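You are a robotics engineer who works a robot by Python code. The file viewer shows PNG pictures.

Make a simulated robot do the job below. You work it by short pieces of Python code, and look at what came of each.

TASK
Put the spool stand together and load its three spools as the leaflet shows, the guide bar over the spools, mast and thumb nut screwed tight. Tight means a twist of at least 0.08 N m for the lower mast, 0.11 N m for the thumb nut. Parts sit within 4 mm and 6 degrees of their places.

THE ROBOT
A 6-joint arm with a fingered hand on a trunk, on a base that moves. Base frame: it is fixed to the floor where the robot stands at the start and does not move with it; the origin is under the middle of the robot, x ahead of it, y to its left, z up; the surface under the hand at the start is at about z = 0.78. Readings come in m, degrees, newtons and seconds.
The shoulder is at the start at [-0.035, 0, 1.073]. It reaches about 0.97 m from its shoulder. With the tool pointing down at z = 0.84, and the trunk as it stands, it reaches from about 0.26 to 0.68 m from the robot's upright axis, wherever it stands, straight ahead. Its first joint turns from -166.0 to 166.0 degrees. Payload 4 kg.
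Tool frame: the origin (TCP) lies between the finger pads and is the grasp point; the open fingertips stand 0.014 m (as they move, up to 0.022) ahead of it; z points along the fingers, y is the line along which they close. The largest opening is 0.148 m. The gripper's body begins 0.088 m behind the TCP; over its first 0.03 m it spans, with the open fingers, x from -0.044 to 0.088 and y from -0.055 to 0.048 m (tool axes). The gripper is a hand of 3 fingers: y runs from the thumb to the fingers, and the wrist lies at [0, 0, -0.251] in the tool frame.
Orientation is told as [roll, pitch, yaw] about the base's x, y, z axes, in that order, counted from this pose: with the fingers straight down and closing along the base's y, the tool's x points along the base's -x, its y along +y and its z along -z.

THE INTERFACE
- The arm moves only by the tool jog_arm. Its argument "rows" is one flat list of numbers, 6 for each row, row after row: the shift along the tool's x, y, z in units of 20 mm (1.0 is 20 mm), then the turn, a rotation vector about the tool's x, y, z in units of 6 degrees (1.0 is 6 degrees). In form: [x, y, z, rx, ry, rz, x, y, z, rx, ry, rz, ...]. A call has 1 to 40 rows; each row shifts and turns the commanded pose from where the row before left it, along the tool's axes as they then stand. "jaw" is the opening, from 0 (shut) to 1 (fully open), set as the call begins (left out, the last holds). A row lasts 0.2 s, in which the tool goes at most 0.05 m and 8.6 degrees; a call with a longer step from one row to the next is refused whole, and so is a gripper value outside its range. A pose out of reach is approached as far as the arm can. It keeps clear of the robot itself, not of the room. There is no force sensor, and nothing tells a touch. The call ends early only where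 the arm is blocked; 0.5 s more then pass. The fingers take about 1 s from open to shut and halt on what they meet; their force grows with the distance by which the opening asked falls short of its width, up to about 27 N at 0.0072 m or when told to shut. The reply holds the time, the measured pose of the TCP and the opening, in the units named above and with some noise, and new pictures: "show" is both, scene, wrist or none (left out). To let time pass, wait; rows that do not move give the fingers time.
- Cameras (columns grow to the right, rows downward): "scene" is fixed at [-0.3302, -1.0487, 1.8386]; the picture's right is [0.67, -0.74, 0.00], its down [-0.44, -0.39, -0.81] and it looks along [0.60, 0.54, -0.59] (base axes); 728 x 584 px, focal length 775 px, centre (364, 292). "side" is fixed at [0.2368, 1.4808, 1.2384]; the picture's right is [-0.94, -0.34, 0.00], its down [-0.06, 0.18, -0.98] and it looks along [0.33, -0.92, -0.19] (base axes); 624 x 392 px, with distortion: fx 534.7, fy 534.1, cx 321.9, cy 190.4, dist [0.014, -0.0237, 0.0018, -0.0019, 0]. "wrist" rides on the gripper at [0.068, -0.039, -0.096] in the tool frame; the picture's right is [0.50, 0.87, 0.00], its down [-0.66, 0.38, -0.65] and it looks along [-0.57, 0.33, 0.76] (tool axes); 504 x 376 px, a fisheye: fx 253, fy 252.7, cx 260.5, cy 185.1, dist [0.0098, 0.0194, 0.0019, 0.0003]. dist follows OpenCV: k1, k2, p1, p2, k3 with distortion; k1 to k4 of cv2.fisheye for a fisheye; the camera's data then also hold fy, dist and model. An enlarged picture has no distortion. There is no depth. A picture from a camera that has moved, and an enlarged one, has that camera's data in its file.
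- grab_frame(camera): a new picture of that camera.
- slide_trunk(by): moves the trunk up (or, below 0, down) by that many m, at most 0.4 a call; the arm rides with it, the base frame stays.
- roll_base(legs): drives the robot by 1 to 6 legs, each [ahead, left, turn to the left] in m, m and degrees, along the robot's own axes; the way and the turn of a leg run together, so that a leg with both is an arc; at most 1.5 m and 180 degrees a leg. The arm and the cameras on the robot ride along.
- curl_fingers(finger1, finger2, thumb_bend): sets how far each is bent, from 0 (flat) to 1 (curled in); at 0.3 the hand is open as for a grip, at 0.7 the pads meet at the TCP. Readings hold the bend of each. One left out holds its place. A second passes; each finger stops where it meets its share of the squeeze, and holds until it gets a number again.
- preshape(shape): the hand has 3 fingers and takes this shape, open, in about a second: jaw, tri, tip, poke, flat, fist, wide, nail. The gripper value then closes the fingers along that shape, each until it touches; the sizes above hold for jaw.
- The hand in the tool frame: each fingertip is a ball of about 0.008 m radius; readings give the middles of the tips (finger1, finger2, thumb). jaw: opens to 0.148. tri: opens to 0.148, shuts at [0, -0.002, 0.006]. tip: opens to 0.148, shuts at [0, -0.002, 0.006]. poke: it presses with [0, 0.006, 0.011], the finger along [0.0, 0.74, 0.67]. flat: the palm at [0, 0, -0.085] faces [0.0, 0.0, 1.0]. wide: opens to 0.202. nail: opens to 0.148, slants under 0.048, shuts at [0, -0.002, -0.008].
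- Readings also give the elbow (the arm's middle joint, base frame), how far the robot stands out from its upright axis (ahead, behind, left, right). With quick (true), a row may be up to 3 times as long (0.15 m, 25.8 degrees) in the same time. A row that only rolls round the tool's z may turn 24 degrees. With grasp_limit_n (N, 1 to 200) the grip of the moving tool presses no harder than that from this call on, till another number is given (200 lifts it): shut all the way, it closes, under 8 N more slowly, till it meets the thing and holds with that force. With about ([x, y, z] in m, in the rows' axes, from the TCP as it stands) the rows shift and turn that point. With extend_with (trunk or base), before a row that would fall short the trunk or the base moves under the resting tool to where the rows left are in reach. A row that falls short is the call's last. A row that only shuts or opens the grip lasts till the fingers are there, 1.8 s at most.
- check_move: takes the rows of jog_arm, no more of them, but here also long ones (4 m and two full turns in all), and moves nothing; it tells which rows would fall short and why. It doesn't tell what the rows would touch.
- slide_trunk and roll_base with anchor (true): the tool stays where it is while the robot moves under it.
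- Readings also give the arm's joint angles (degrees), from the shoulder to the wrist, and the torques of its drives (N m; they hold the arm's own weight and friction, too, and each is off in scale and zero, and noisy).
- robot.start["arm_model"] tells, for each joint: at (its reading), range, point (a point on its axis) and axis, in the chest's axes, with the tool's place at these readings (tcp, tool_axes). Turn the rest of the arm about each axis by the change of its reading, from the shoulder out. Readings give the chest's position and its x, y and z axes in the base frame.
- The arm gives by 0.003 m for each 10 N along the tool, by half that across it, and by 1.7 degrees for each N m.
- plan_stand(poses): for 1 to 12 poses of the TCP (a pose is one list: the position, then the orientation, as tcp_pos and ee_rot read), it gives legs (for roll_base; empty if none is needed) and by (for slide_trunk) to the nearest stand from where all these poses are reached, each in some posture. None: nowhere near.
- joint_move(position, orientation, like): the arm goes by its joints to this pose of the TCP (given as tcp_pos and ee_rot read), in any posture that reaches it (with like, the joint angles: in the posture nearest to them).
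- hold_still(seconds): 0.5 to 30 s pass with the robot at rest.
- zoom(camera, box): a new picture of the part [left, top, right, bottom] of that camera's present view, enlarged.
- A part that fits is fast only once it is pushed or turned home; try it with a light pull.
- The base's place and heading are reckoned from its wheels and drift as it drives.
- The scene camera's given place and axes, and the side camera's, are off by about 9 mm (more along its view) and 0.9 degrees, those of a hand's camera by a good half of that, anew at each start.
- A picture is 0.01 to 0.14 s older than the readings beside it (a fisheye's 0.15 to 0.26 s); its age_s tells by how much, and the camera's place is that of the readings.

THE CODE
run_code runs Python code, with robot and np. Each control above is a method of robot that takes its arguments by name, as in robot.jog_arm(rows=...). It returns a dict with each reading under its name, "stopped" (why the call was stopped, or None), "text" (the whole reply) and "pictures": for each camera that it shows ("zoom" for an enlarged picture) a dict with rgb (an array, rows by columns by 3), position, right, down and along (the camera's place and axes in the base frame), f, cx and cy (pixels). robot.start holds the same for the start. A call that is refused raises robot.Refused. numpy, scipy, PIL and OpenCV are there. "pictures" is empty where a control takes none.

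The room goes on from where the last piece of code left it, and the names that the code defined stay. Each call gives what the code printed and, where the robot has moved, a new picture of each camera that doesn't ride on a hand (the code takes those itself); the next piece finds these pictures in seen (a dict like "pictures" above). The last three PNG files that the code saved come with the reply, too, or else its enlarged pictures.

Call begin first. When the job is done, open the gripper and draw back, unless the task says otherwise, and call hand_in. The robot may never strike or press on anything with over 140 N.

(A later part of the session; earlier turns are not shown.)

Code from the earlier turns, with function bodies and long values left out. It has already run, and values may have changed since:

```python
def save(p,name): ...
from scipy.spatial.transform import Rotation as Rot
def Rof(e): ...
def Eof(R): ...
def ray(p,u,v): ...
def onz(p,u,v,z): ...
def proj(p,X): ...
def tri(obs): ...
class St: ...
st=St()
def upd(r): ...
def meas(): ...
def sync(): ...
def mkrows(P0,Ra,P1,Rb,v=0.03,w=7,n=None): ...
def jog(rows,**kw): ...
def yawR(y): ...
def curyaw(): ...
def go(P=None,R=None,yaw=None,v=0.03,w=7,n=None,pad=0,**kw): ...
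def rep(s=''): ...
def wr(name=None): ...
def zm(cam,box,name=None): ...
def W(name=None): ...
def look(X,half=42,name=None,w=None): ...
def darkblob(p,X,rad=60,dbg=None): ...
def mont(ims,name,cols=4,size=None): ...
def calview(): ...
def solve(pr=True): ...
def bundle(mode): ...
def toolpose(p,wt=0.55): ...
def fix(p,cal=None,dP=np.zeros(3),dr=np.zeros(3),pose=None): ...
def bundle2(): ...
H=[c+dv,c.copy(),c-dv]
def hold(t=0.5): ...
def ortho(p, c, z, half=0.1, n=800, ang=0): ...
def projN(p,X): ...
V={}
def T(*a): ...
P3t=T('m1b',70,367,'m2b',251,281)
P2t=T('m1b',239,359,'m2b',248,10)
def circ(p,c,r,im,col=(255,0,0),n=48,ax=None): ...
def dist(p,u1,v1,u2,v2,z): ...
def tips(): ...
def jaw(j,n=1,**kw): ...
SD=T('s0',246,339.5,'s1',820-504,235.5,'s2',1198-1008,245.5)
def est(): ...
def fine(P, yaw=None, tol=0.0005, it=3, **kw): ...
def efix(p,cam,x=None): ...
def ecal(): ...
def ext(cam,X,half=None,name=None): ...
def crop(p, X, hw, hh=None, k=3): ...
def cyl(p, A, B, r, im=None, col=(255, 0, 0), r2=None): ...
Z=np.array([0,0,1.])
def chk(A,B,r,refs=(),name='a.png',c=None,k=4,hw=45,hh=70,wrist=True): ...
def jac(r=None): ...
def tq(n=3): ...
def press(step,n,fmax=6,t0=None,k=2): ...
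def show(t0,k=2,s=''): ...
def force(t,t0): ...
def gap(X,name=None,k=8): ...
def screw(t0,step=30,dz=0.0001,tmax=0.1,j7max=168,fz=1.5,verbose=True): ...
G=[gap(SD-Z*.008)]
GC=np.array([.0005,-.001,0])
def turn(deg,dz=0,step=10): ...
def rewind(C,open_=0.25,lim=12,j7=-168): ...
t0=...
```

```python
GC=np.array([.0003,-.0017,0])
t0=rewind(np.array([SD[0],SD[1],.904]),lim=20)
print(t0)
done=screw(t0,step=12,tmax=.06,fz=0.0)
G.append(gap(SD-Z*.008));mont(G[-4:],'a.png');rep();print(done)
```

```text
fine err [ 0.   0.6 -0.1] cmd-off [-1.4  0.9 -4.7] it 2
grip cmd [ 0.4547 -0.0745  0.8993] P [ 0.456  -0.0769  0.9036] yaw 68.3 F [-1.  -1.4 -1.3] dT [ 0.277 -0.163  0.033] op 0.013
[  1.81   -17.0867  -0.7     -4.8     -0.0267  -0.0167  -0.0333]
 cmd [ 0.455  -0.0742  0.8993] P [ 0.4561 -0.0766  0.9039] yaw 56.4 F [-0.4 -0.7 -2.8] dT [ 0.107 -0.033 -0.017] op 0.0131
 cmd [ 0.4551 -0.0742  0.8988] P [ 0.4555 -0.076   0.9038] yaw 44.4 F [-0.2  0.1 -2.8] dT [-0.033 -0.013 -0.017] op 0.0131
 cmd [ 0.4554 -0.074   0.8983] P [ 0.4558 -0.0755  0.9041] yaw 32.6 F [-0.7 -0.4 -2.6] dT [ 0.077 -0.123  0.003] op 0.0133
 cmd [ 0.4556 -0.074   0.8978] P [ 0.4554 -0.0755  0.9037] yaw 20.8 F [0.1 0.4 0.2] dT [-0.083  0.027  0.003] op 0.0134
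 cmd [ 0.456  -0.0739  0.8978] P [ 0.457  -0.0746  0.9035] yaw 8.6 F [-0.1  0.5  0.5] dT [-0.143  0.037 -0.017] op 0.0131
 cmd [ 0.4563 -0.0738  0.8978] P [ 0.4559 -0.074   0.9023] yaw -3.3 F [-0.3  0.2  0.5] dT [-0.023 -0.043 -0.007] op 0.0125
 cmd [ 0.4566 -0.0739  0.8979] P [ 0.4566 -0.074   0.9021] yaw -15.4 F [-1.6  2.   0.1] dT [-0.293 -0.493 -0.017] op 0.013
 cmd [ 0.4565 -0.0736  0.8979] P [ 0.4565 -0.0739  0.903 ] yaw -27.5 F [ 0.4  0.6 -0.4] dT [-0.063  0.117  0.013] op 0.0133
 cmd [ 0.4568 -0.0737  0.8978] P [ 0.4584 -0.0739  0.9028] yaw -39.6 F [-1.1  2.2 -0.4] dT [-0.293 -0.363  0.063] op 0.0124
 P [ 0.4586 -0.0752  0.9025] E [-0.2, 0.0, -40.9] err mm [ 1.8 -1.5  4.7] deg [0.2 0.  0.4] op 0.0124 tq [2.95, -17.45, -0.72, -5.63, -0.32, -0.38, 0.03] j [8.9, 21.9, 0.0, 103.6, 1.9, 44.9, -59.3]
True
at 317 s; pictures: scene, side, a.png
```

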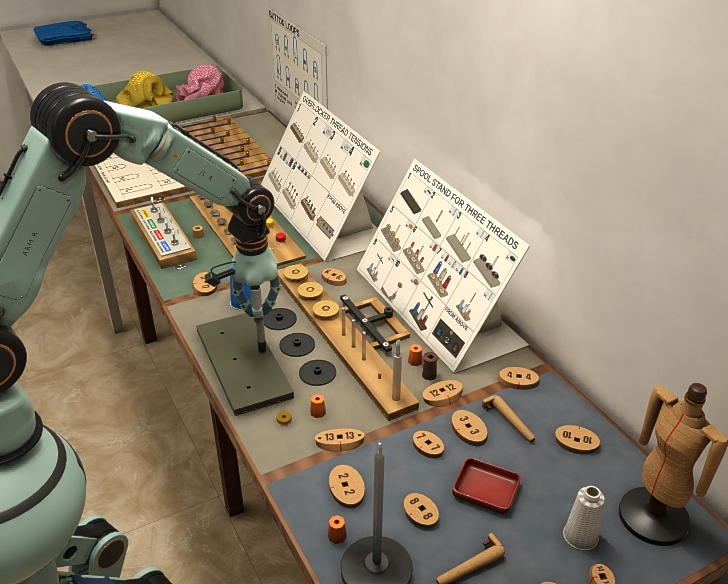

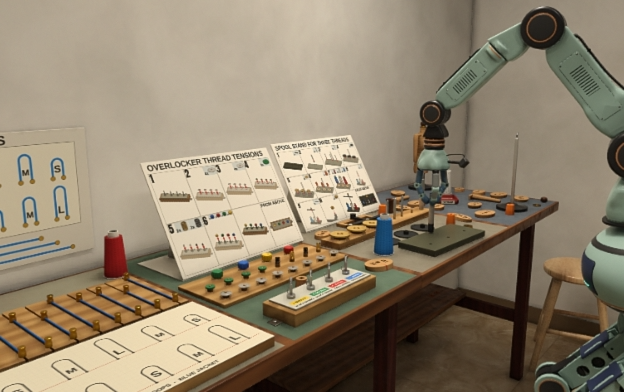

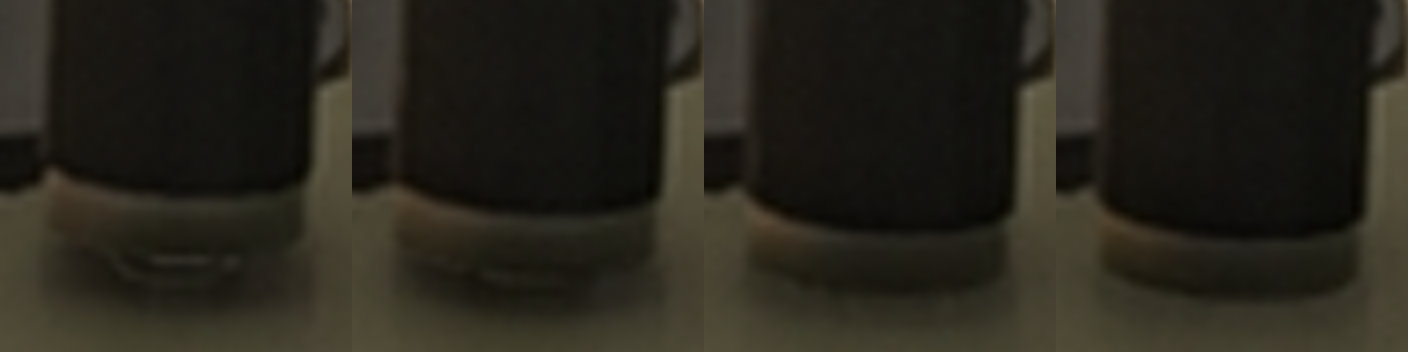

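```python
pl0=ext('scene',H[1],half=62)
for i in range(14):
    turn(3);t,F=show(t0,3)
    if t[6]-t0[6]>0.15: break
pl1=ext('scene',H[1],half=62);mont([pl0,pl1],'a.png');print(tips())
```

```text
cmd [ 0.4569 -0.0737  0.8978] P [ 0.4586 -0.0746  0.9024] yaw -42.3 F [0.2 0.7 0. ] dT [-0.063  0.02   0.117] op 0.0129
 cmd [ 0.4569 -0.0738  0.8978] P [ 0.4586 -0.0749  0.9024] yaw -45.4 F [-1.6  2.5 -0.1] dT [-0.31  -0.477  0.123] op 0.0128
 cmd [ 0.457  -0.0739  0.8978] P [ 0.4586 -0.0744  0.9031] yaw -48.4 F [-0.4  0.6 -0. ] dT [ 0.003 -0.12   0.14 ] op 0.0128
 cmd [ 0.457  -0.074   0.8978] P [ 0.4584 -0.0746  0.9027] yaw -51.4 F [-1.7  2.3 -0.1] dT [-0.25  -0.503  0.143] op 0.0129
 cmd [ 0.4571 -0.074   0.8978] P [ 0.4589 -0.0748  0.9023] yaw -54.2 F [-0.9  2.5 -0.3] dT [-0.317 -0.313  0.14 ] op 0.0129
 cmd [ 0.4571 -0.0741  0.8978] P [ 0.4584 -0.075   0.9029] yaw -57.0 F [ 1.7  2.1 -0.2] dT [-0.307  0.353  0.207] op 0.0127
[[ 0.0095  0.006   0.0051]
 [-0.0094  0.0082  0.0041]
 [ 0.0003 -0.0141  0.0047]]
at 331 s; pictures: scene, side, a.png
```

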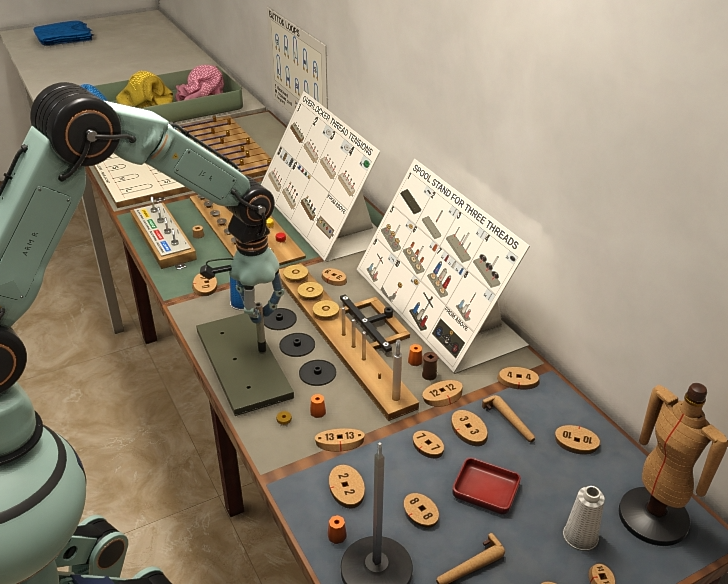

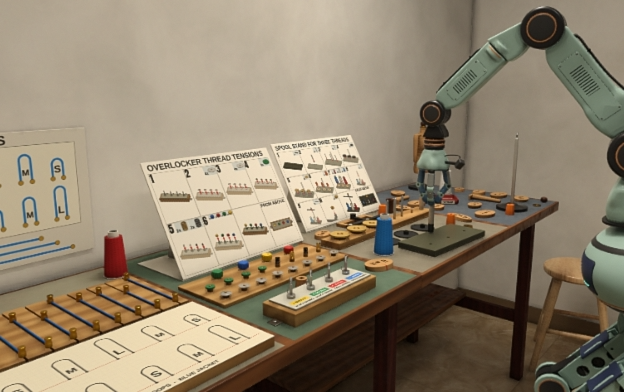

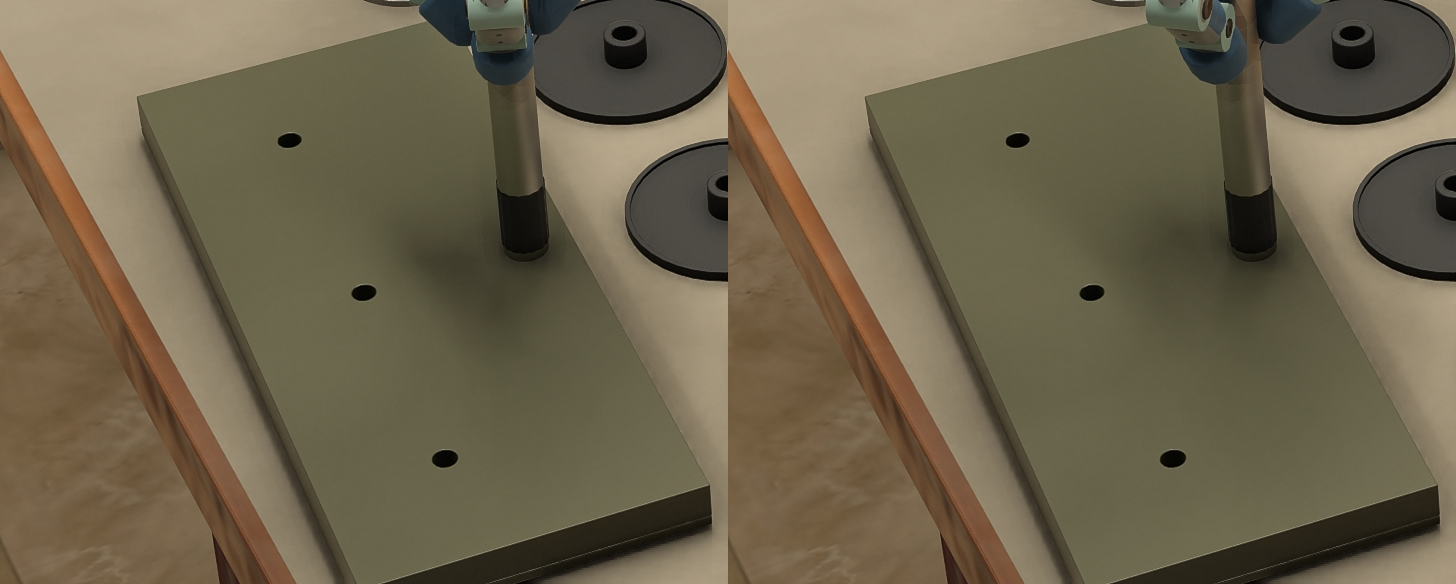

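```python
jaw(0.25,3);go(st.P+[0,0,.075]);hold();rep()
def resync():
    P,R=est();st.P=P.copy()
    # keep commanded orientation unless it is clearly off
    e=np.degrees(Rot.from_matrix(st.R.T@R).as_rotvec())
    if np.linalg.norm(e)>0.8: print('resync R',e);st.R=R
resync()
def fine(P,yaw=None,tol=0.0007,it=3,quiet=False,**kw):
    P=np.array(P,float); go(P,yaw=yaw,**kw); hold(0.5);st.P=est()[0]
    for i in range(it):
        e=P-st.P
        if np.abs(e).max()<tol: break
        go(st.P+e*0.85); hold(0.5);st.P=0.35*st.P+0.65*est()[0]
    if not quiet: print('fine',P,'err',np.round((P-st.P)*1e3,1),'it',i,'E',st.r['ee_rot'])
go([.41,-.05,.98],yaw=8);hold();w=W()
for k,h in enumerate(H):
    p=look(h,w=w);b=darkblob(p,h,rad=80)
    if b:
        X=onz(p,b[0],b[1],h[2]);print(k,np.round((X-h)*1e3,1),'dia',b[2],np.linalg.norm(onz(p,b[0]-min(b[2])/2,b[1],h[2])-onz(p,b[0]+min(b[2])/2,b[1],h[2])))
go([P3t[0],P3t[1],.98],jaw=.17);fine([P3t[0],P3t[1],.90]);rep()
V['p3']=look(P3t,42);im=np.asarray(V['p3']['rgb']).copy();circ(V['p3'],P3t,.003,im);mont([im,W()],'a.png')
```

```text
P [ 0.4596 -0.0753  0.9794] E [-0.2, -0.1, -58.7] err mm [ 2.5 -1.2  6.6] deg [ 0.2 -0.1  0.2] op 0.0373 tq [1.74, -15.38, -0.78, -5.35, 0.0, 0.02, -0.03] j [9.4, 15.7, 0.0, 99.4, 1.9, 55.5, -41.5]
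0 [ 0.4 -1.   0. ] dia (33.92454528808594, 39.65797424316406) 0.007633918561971197
1 [ 0.4 -0.8  0. ] dia (40.014835357666016, 43.54777145385742) 0.008656286714700003
fine [ 0.58   -0.2481  0.9   ] err [-0.2 -0.1  0.7] it 2 E [-0.2, 0.1, 7.6]
 P [ 0.5807 -0.2485  0.8998] E [-0.2, 0.1, 7.6] err mm [ 0.5 -0.5  0.5] deg [0.2 0.1 0.4] op 0.0254 tq [2.84, -23.23, -0.68, -6.02, -0.02, 0.03, -0.03] j [22.6, 46.7, 0.0, 57.7, 3.9, 66.8, -121.4]
at 343 s; pictures: scene, side, a.png
```

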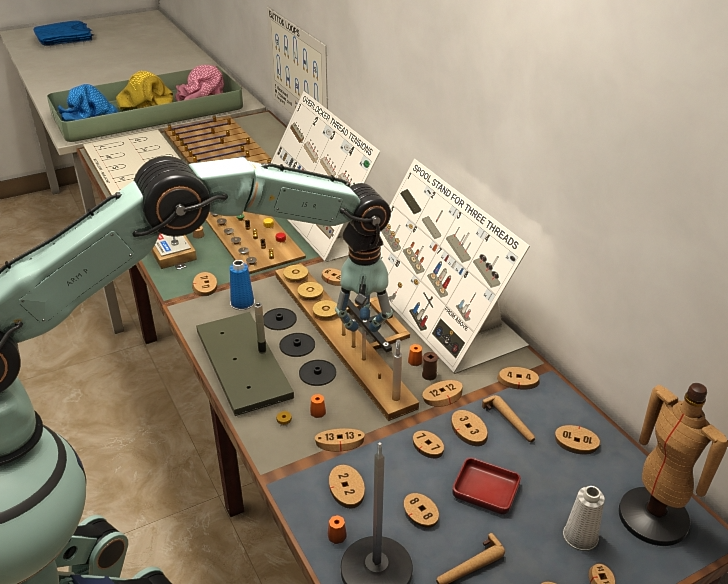

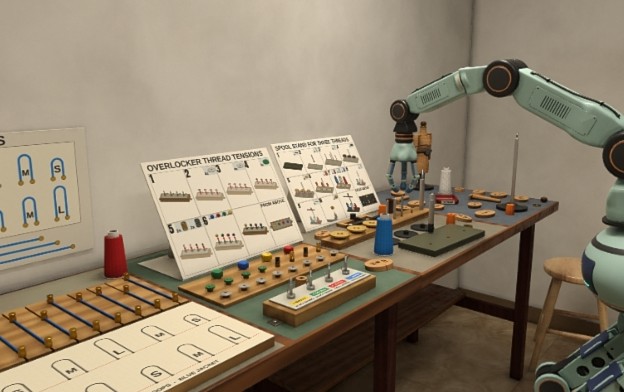

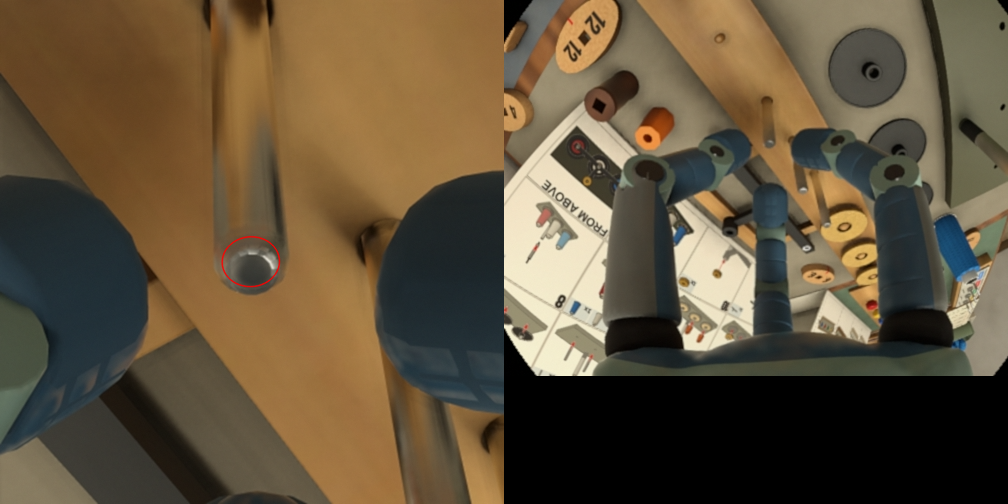

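```python
GC=np.array([.0003,-.001,0])
def at(X,z): return np.array([X[0],X[1],z])-st.R@GC
fine(at(P3t+[.0002,.0004,0],.863),v=.012)
jaw(0.09,2);jaw(0,4,grasp_limit_n=8);rep();print(tips())
go(st.P+Z*.02,v=.004);go(st.P+Z*.03,v=.01);hold();rep()
P,R=est();g=P+R@GC
chk(g+Z*.006,g-Z*.08,.004,c=g-Z*.04,k=2,hw=70,hh=150)
```

```text
fine [ 0.5804 -0.2466  0.863 ] err [0.4 0.1 0. ] it 1 E [-0.2, 0.1, 7.6]
 P [ 0.5796 -0.2468  0.8628] E [-0.2, 0.1, 7.6] err mm [-0.4 -0.1 -0.2] deg [0.2 0.1 0.4] op 0.0048 tq [2.88, -23.91, -0.73, -5.94, -0.04, -0.01, -0.03] j [22.4, 49.2, 0.0, 58.9, 3.9, 63.0, -121.5]
[[ 0.0074  0.0049  0.0046]
 [-0.0083  0.0051  0.0057]
 [ 0.0003 -0.0094  0.0062]]
 P [ 0.5792 -0.2474  0.913 ] E [-0.2, 0.1, 7.6] err mm [-0.8 -0.7  0. ] deg [0.2 0.1 0.4] op 0.0048 tq [2.79, -23.22, -0.65, -6.16, -0.04, 0.0, -0.03] j [22.6, 45.9, 0.0, 56.9, 3.8, 68.4, -121.3]
at 351 s; pictures: scene, side, a.png
```

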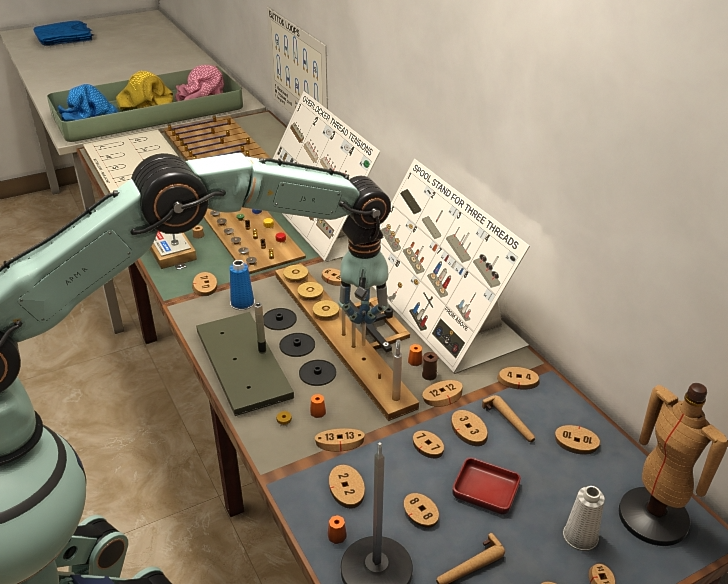

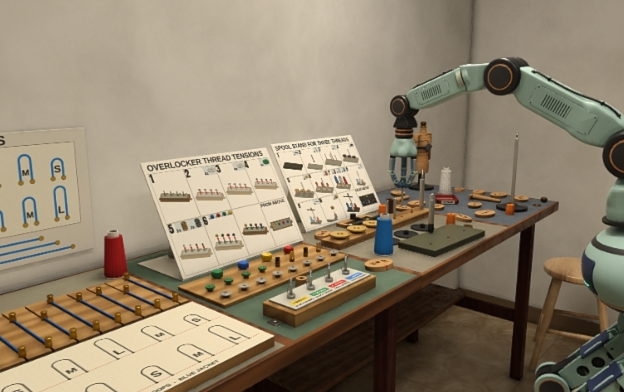

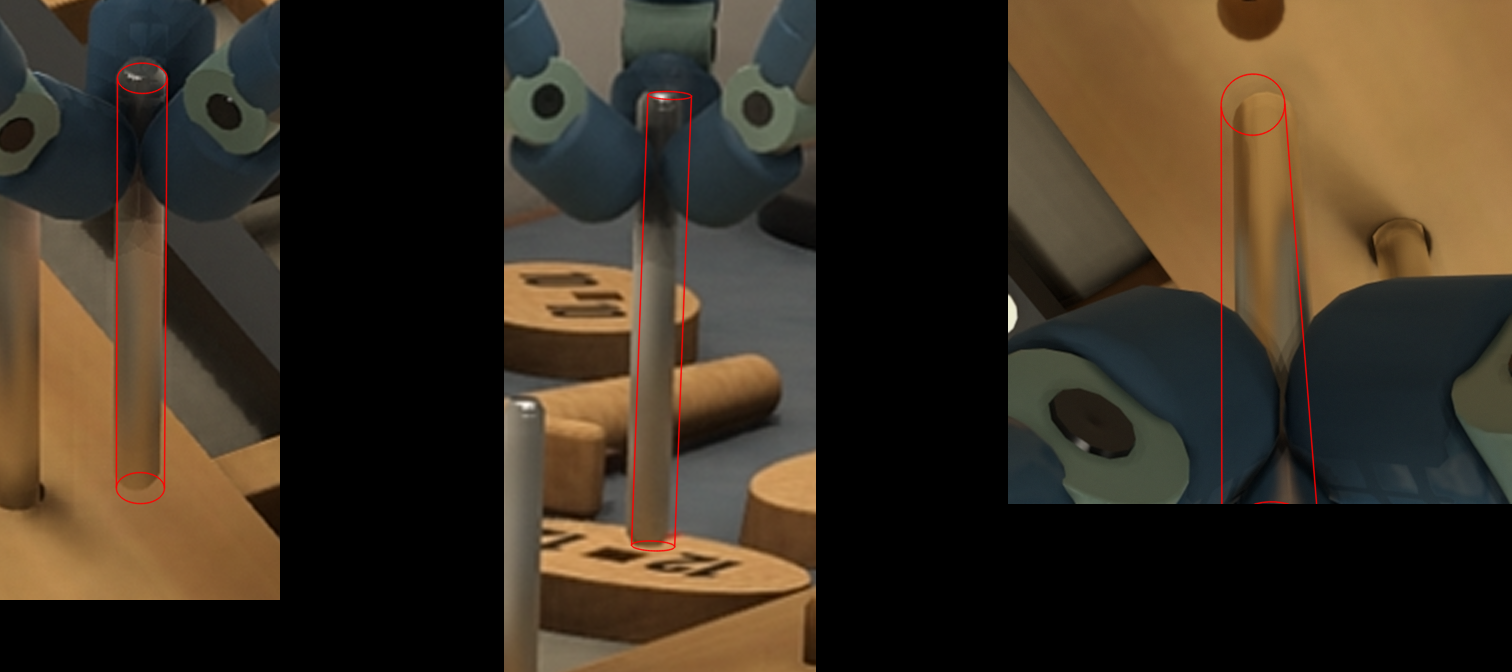

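```python
go([st.P[0],st.P[1],.99]);go([.45,-.2,.99]);go(at(H[2],.95))
fine(at(H[2],.884),v=.015);rep()
def pinchk(h,L=.079,name='a.png'):
    P,R=est();b_=np.array([h[0],h[1],P[2]-L]);print('tcp-grip',np.round((P+R@GC-h)*1e3,1))
    chk(b_+Z*.085,b_,.004,[(h,h-Z*1e-5,.0044)],c=h+Z*.012,k=5,hw=40,hh=70,name=name)
pinchk(H[2])
```

```text
fine [ 0.3665 -0.1355  0.884 ] err [-0.3 -0.  -1.1] it 2 E [-0.1, 0.2, 7.7]
 P [ 0.3671 -0.1352  0.8851] E [-0.1, 0.2, 7.7] err mm [ 0.3  0.3 -0. ] deg [0.1 0.2 0.3] op 0.0059 tq [2.2, -14.44, -0.73, -4.1, -0.02, 0.0, -0.03] j [19.3, 15.9, 0.0, 119.5, 5.2, 35.6, -120.9]
tcp-grip [ 0.4  0.1 85.4]
at 360 s; pictures: scene, side, a.png
```

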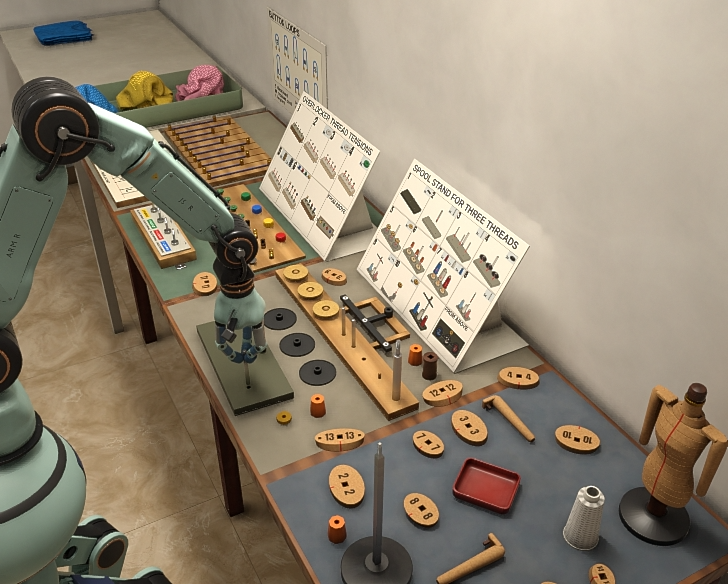

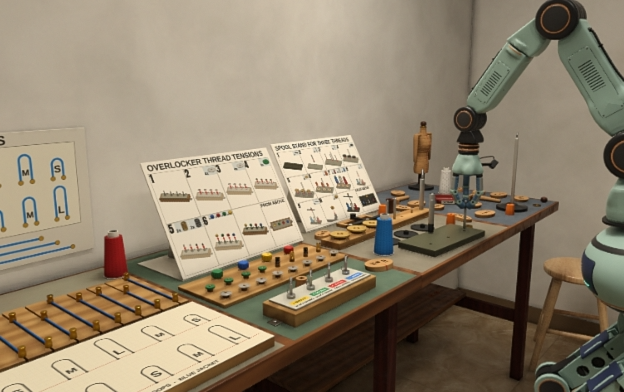

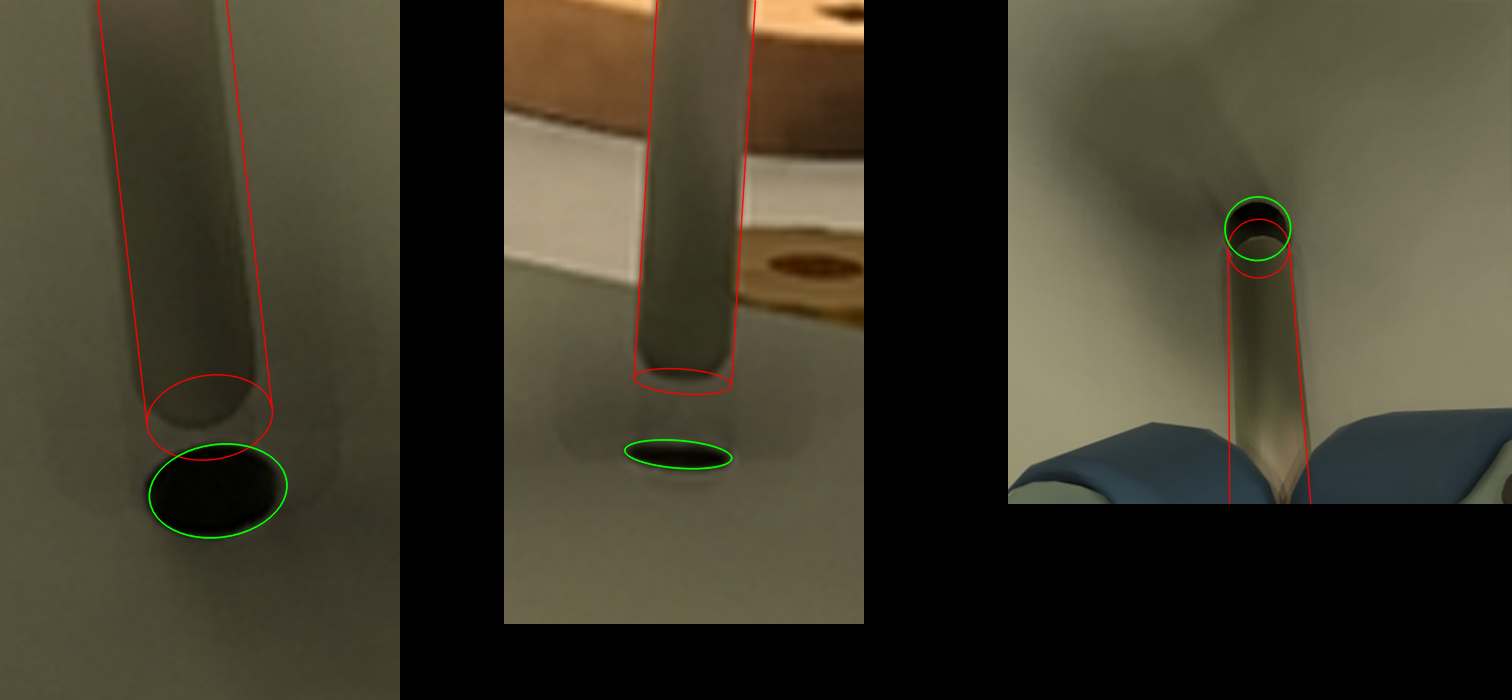

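```python
go(st.P+[0,-.0006,-.002]);
def press(step,n,fmax=6,t0=None,k=1,follow=True):
    for i in range(n):
        go(st.P+np.array([0,0,-step]));t=tq(k if t0 is not None else 3)
        if t0 is None: t0=t
        F=force(t,t0);P=est()[0]
        print('cmd z %.4f'%st.P[2],'P',P,'lag %.1f'%((P[2]-st.P[2])*1e3),'F',np.round(F,1),'op',st.r['opening'])
        if F[2]>fmax: break
        if follow and np.hypot(F[0],F[1])>1.0: go(st.P+np.clip(np.r_[F[:2]/5,0],-.6,.6)*1e-3)
    return t0
t0=press(.002,13,fmax=5)
pinchk(H[2]);print(tips())
```

```text
cmd z 0.8811 P [ 0.3658 -0.1365  0.8811] lag 0.0 F [-0. -0. -0.] op 0.0059
cmd z 0.8791 P [ 0.3652 -0.1365  0.8797] lag 0.6 F [-0.   0.   0.2] op 0.0059
cmd z 0.8771 P [ 0.3664 -0.1367  0.878 ] lag 0.9 F [ 0.1 -0.  -0. ] op 0.0058
cmd z 0.8751 P [ 0.3659 -0.1372  0.8757] lag 0.6 F [ 0.2 -0.  -0.1] op 0.0058
cmd z 0.8731 P [ 0.3663 -0.1368  0.874 ] lag 0.9 F [ 0.  -0.   1.2] op 0.0058
cmd z 0.8711 P [ 0.3658 -0.1364  0.873 ] lag 1.9 F [ 0.1 -0.1  2.8] op 0.0059
cmd z 0.8691 P [ 0.3662 -0.1348  0.87  ] lag 0.9 F [-0.  -0.2  2.4] op 0.0059
cmd z 0.8671 P [ 0.3651 -0.1364  0.8683] lag 1.2 F [ 0.1 -0.   4.9] op 0.0059
cmd z 0.8651 P [ 0.3654 -0.1368  0.8682] lag 3.1 F [ 0.1 -0.1  6.1] op 0.0075
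tcp-grip [-1.1 -1.2 67.9]
[[ 0.0083  0.0038  0.0053]
 [-0.0078  0.0041  0.0041]
 [-0.0005 -0.009   0.0052]]
at 371 s; pictures: scene, side, a.png
```

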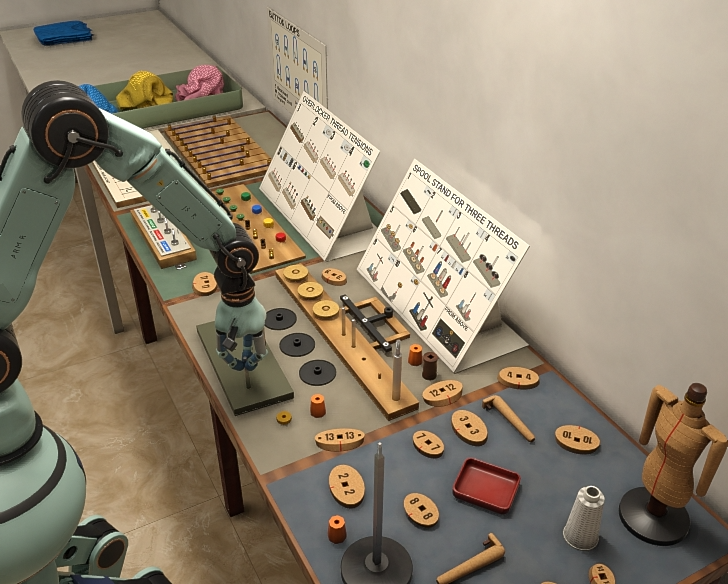

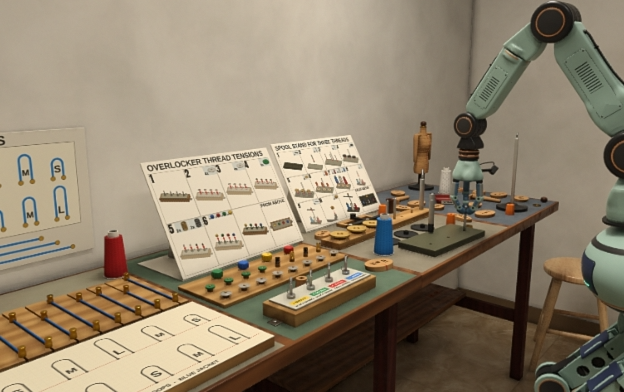

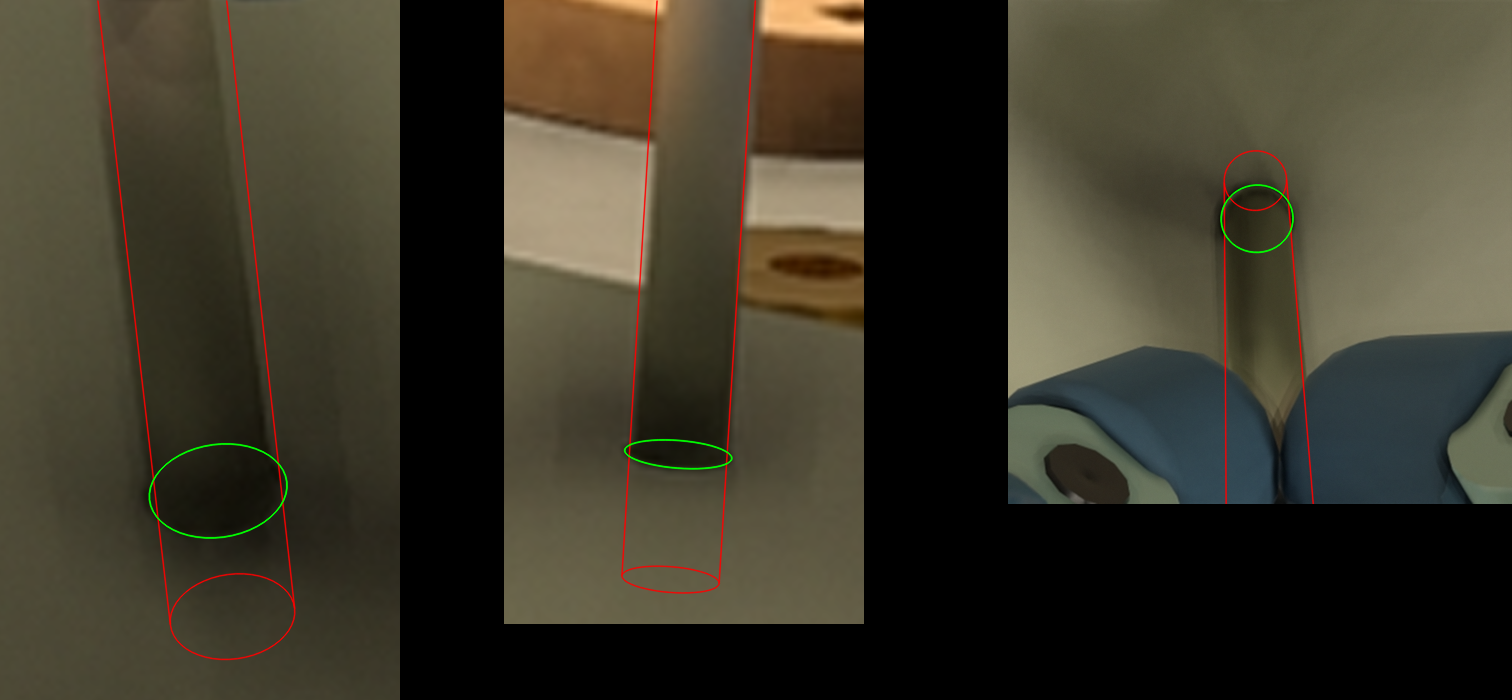

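```python
def topchk(X,name='a.png',r=.004,L=.07):
    chk(X,X-Z*L,r,c=X-Z*.01,k=4,hw=45,hh=60,name=name)
jaw(0,3,grasp_limit_n=22)
press(.0015,8,fmax=16,t0=t0);print(tips())
P,R=est();topchk(np.array([H[2][0],H[2][1],P[2]+.006]))
```

```text
cmd z 0.8636 P [ 0.3655 -0.1369  0.8666] lag 3.0 F [ 0.2 -0.2  7.4] op 0.0074
cmd z 0.8621 P [ 0.3653 -0.1365  0.8653] lag 3.2 F [ 0.  -0.3  8.9] op 0.0074
cmd z 0.8606 P [ 0.3665 -0.1373  0.8633] lag 2.7 F [ 0.1 -0.1  6.9] op 0.0074
cmd z 0.8591 P [ 0.3663 -0.1363  0.8617] lag 2.6 F [ 0.2 -0.2  7.2] op 0.0074
cmd z 0.8576 P [ 0.3665 -0.1364  0.8615] lag 3.8 F [ 0.  -0.   9.5] op 0.0075
cmd z 0.8561 P [ 0.3665 -0.1359  0.8611] lag 5.0 F [ 0.5 -0.8 12.8] op 0.0076
cmd z 0.8546 P [ 0.3664 -0.1369  0.8611] lag 6.5 F [-0.1 -0.3 16.9] op 0.0076
[[ 0.0079  0.0039  0.0042]
 [-0.0078  0.0041  0.0041]
 [-0.0005 -0.0086  0.0047]]
at 378 s; pictures: scene, side, a.png
```

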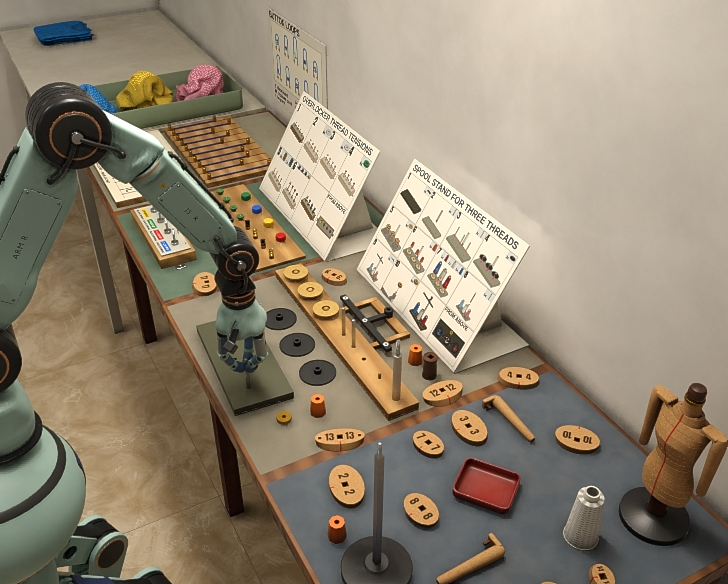

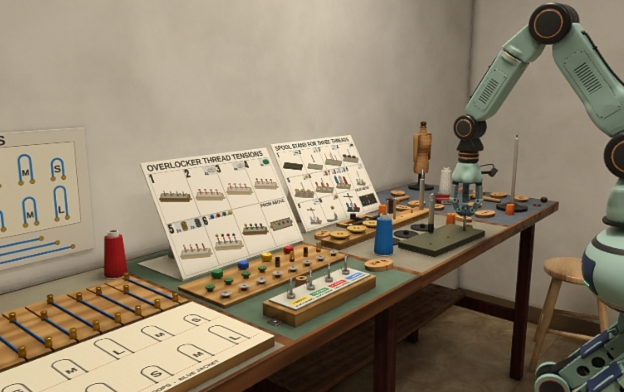

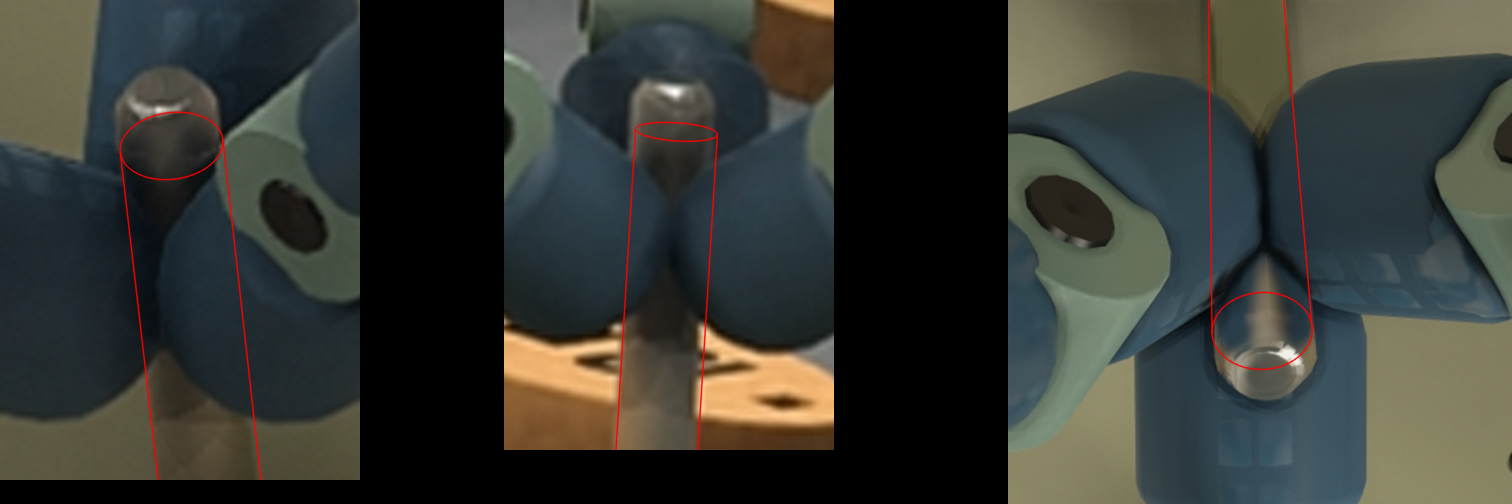

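```python
def pull(t0,fmin=-2.5,step=.0015,n=10):
    for i in range(n):
        go(st.P+Z*step);t=tq(1);F=force(t,t0);P=est()[0]
        print('  pull z %.4f F %.1f'%(P[2],F[2]))
        if F[2]<fmin: break
go(st.P+Z*.004);pull(t0,step=.001,fmin=-2.5)
jaw(0.17,3);resync();go(st.P+Z*.04,v=.015);hold()
PT=[None,None,np.array([H[2][0],H[2][1],.872])];topchk(PT[2],'b.png')
def fetchpin(X,h):
    go([st.P[0],st.P[1],.99]);go(at(X,.98));fine(at(X,.89),quiet=True)
    fine(at(X+[.0002,.0004,0],.863),v=.012)
    jaw(0.09,2);jaw(0,4,grasp_limit_n=8);print(st.r['opening'],tips().tolist())
    go(st.P+Z*.02,v=.004);go(st.P+Z*.03,v=.01);go([st.P[0],st.P[1],1.025]);go(at(h,1.025));go(at(h,.93))
    fine(at(h,.884),v=.015);pinchk(h)
fetchpin(P2t,H[0])
```

```text
pull z 0.8625 F 5.2
  pull z 0.8626 F 3.4
  pull z 0.8624 F 1.4
  pull z 0.8623 F 0.7
  pull z 0.8627 F -2.8
fine [ 0.5957 -0.2042  0.863 ] err [ 0.6 -0.   0. ] it 1 E [-0.1, 0.1, 7.6]
0.0144 [[0.0064, 0.0036, 0.0027], [-0.0086, 0.0053, 0.0035], [-0.0001, -0.0117, 0.0044]]
fine [0.4413 0.0328 0.884 ] err [-0.5  0.6  0.2] it 1 E [-0.1, 0.1, 7.6]
tcp-grip [ 0.7 -1.  83.6]
at 407 s; pictures: scene, side, b.png, a.png
```

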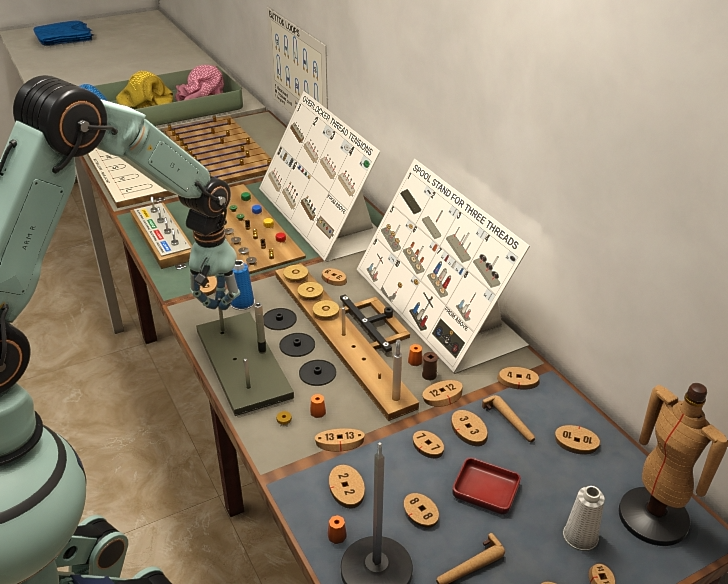

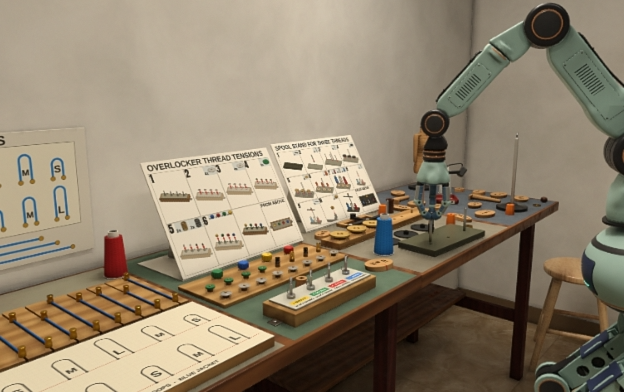

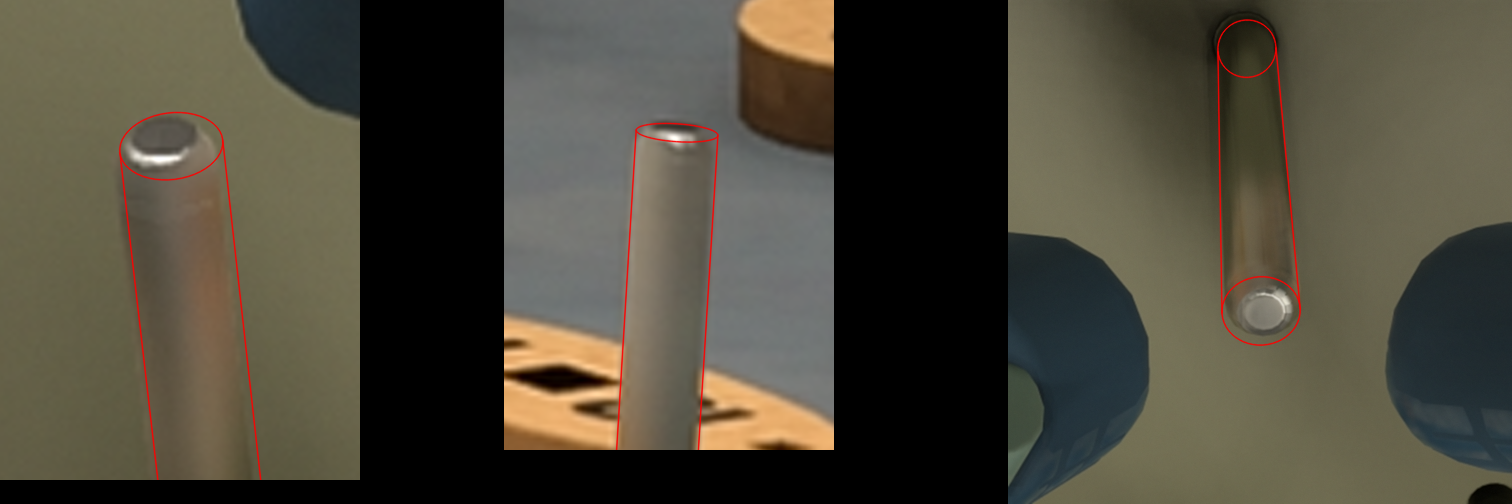

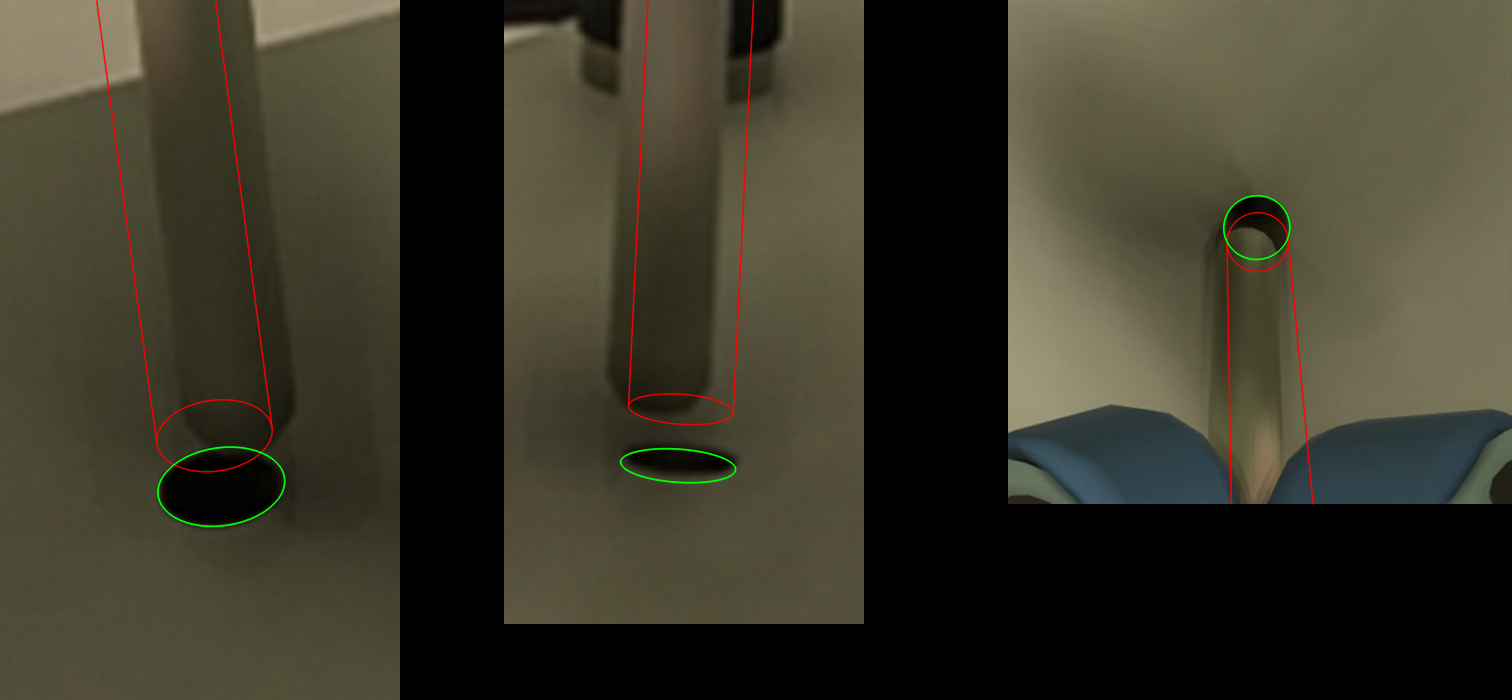

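```python
def lat(ds,dd,X=None):
    # pixel offsets (part minus target) in the last scene and side crops -> xy offset
    A=[]
    for k in('c_scene','c_side'):
        q=V[k];X_=onz(q,q['rgb'].shape[1]/2,q['rgb'].shape[0]/2,.82) if X is None else np.array(X)
        J=np.array([(proj(q,X_+e*1e-3)-proj(q,X_)) for e in np.eye(3)]).T
        A.append(J[0,:2]-J[1,:2]*J[0,2]/J[1,2])
    o=np.linalg.solve(A,[ds,dd]);print('offset mm',o);return np.r_[o,0]*1e-3
o=lat(25,-21,H[0]);go(st.P-o-Z*.001);hold();pinchk(H[0]);print(tips(),st.r['opening'])
```

```text
offset mm [ 1.696  -0.5635]
tcp-grip [-0.9  0.  83.4]
[[ 0.0079  0.0031  0.0035]
 [-0.0084  0.0036  0.0031]
 [-0.0003 -0.0128  0.0041]] 0.0155
at 408 s; pictures: scene, side, a.png
```

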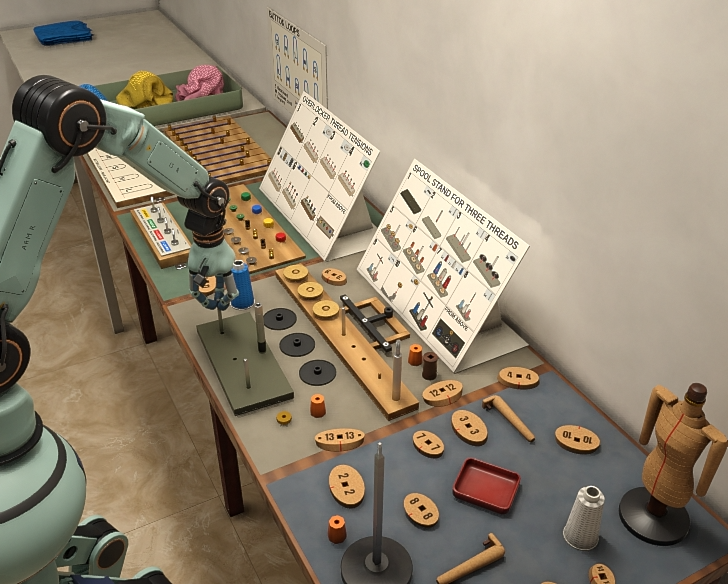

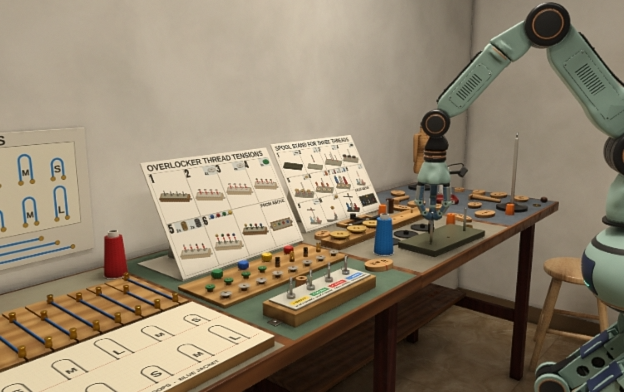

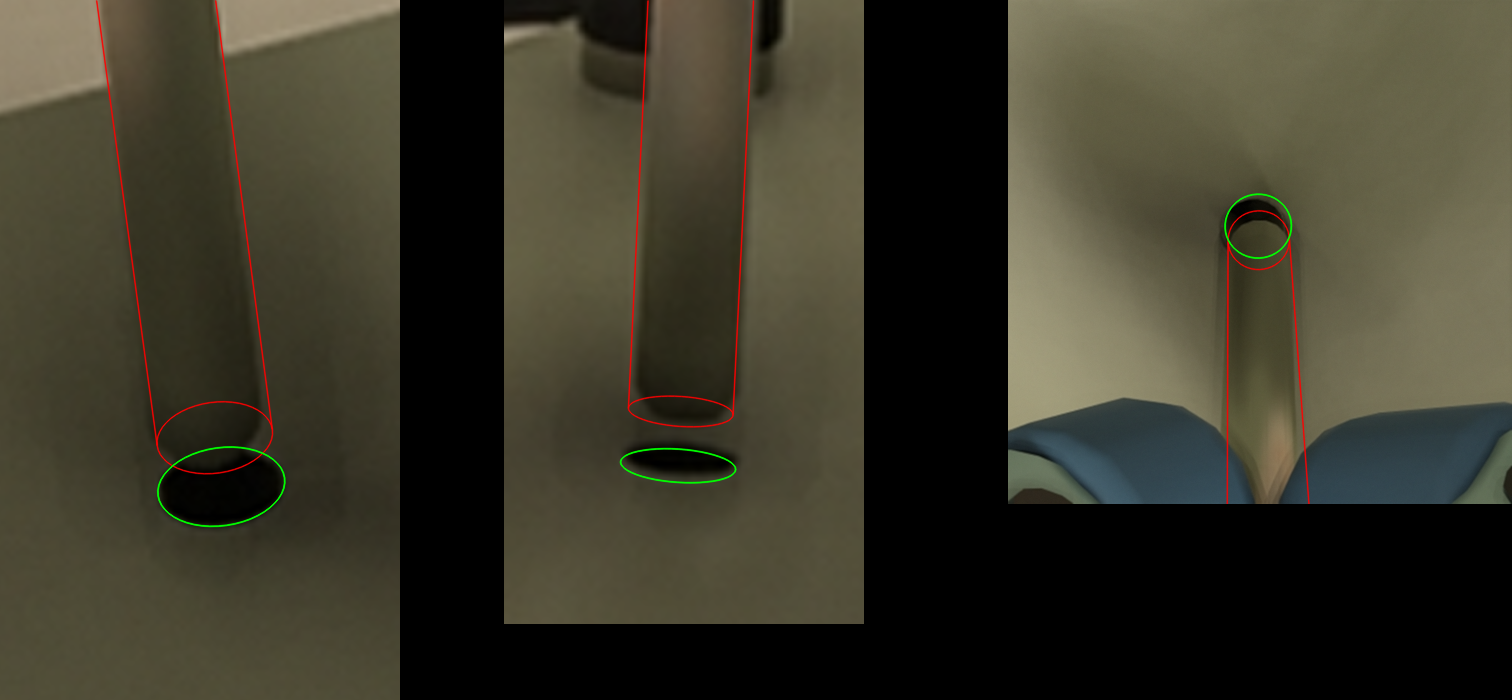

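```python
go(st.P+[.0003,0,0])
t0=press(.002,7,fmax=3.5)
jaw(0,3,grasp_limit_n=22);print(tips(),st.r['opening'])
press(.0015,14,fmax=16,t0=t0);print(tips())
topchk(np.array([H[0][0],H[0][1],.8725]))
```

```text
cmd z 0.8808 P [0.4399 0.034  0.8814] lag 0.6 F [-0. -0. -0.] op 0.0147
cmd z 0.8788 P [0.4396 0.0329 0.8785] lag -0.3 F [ 0.   0.1 -0.4] op 0.0147
cmd z 0.8768 P [0.4401 0.033  0.8771] lag 0.3 F [-0.   0.1 -0.1] op 0.0145
cmd z 0.8748 P [0.44   0.0328 0.8763] lag 1.5 F [0.1 0.1 0.6] op 0.0145
cmd z 0.8728 P [0.4409 0.0325 0.8742] lag 1.3 F [0.1 0.2 2.1] op 0.0145
cmd z 0.8708 P [0.4416 0.0329 0.8716] lag 0.7 F [ 0.  -0.   2.1] op 0.0143
cmd z 0.8688 P [0.4419 0.0334 0.8694] lag 0.6 F [ 0.3 -0.1  4.1] op 0.0147
[[ 0.0059  0.0043  0.0017]
 [-0.007   0.0051  0.0036]
 [-0.0002 -0.0103  0.003 ]] 0.0141
cmd z 0.8673 P [0.4412 0.0333 0.8694] lag 2.0 F [0.3 0.  5.1] op 0.0146
cmd z 0.8658 P [0.441  0.0331 0.8686] lag 2.7 F [0.3 0.1 6.4] op 0.014
cmd z 0.8643 P [0.4405 0.0328 0.8673] lag 3.0 F [ 0.2 -0.1  8.1] op 0.0139
cmd z 0.8628 P [0.4398 0.0345 0.866 ] lag 3.2 F [ 0.3 -0.1  6.6] op 0.015
cmd z 0.8613 P [0.4392 0.0336 0.8651] lag 3.7 F [ 0.4 -0.   6.8] op 0.0142
cmd z 0.8598 P [0.4407 0.0333 0.8629] lag 3.1 F [0.2 0.2 9.3] op 0.0143
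cmd z 0.8583 P [0.4408 0.0329 0.8625] lag 4.2 F [ 0.1  0.4 12.8] op 0.0144
cmd z 0.8568 P [0.4409 0.0333 0.8632] lag 6.3 F [-0.2 -0.  16.7] op 0.0146
[[ 0.0058  0.0031  0.0023]
 [-0.0076  0.0046  0.0016]
 [ 0.0006 -0.0114  0.0033]]
at 428 s; pictures: scene, side, a.png
```

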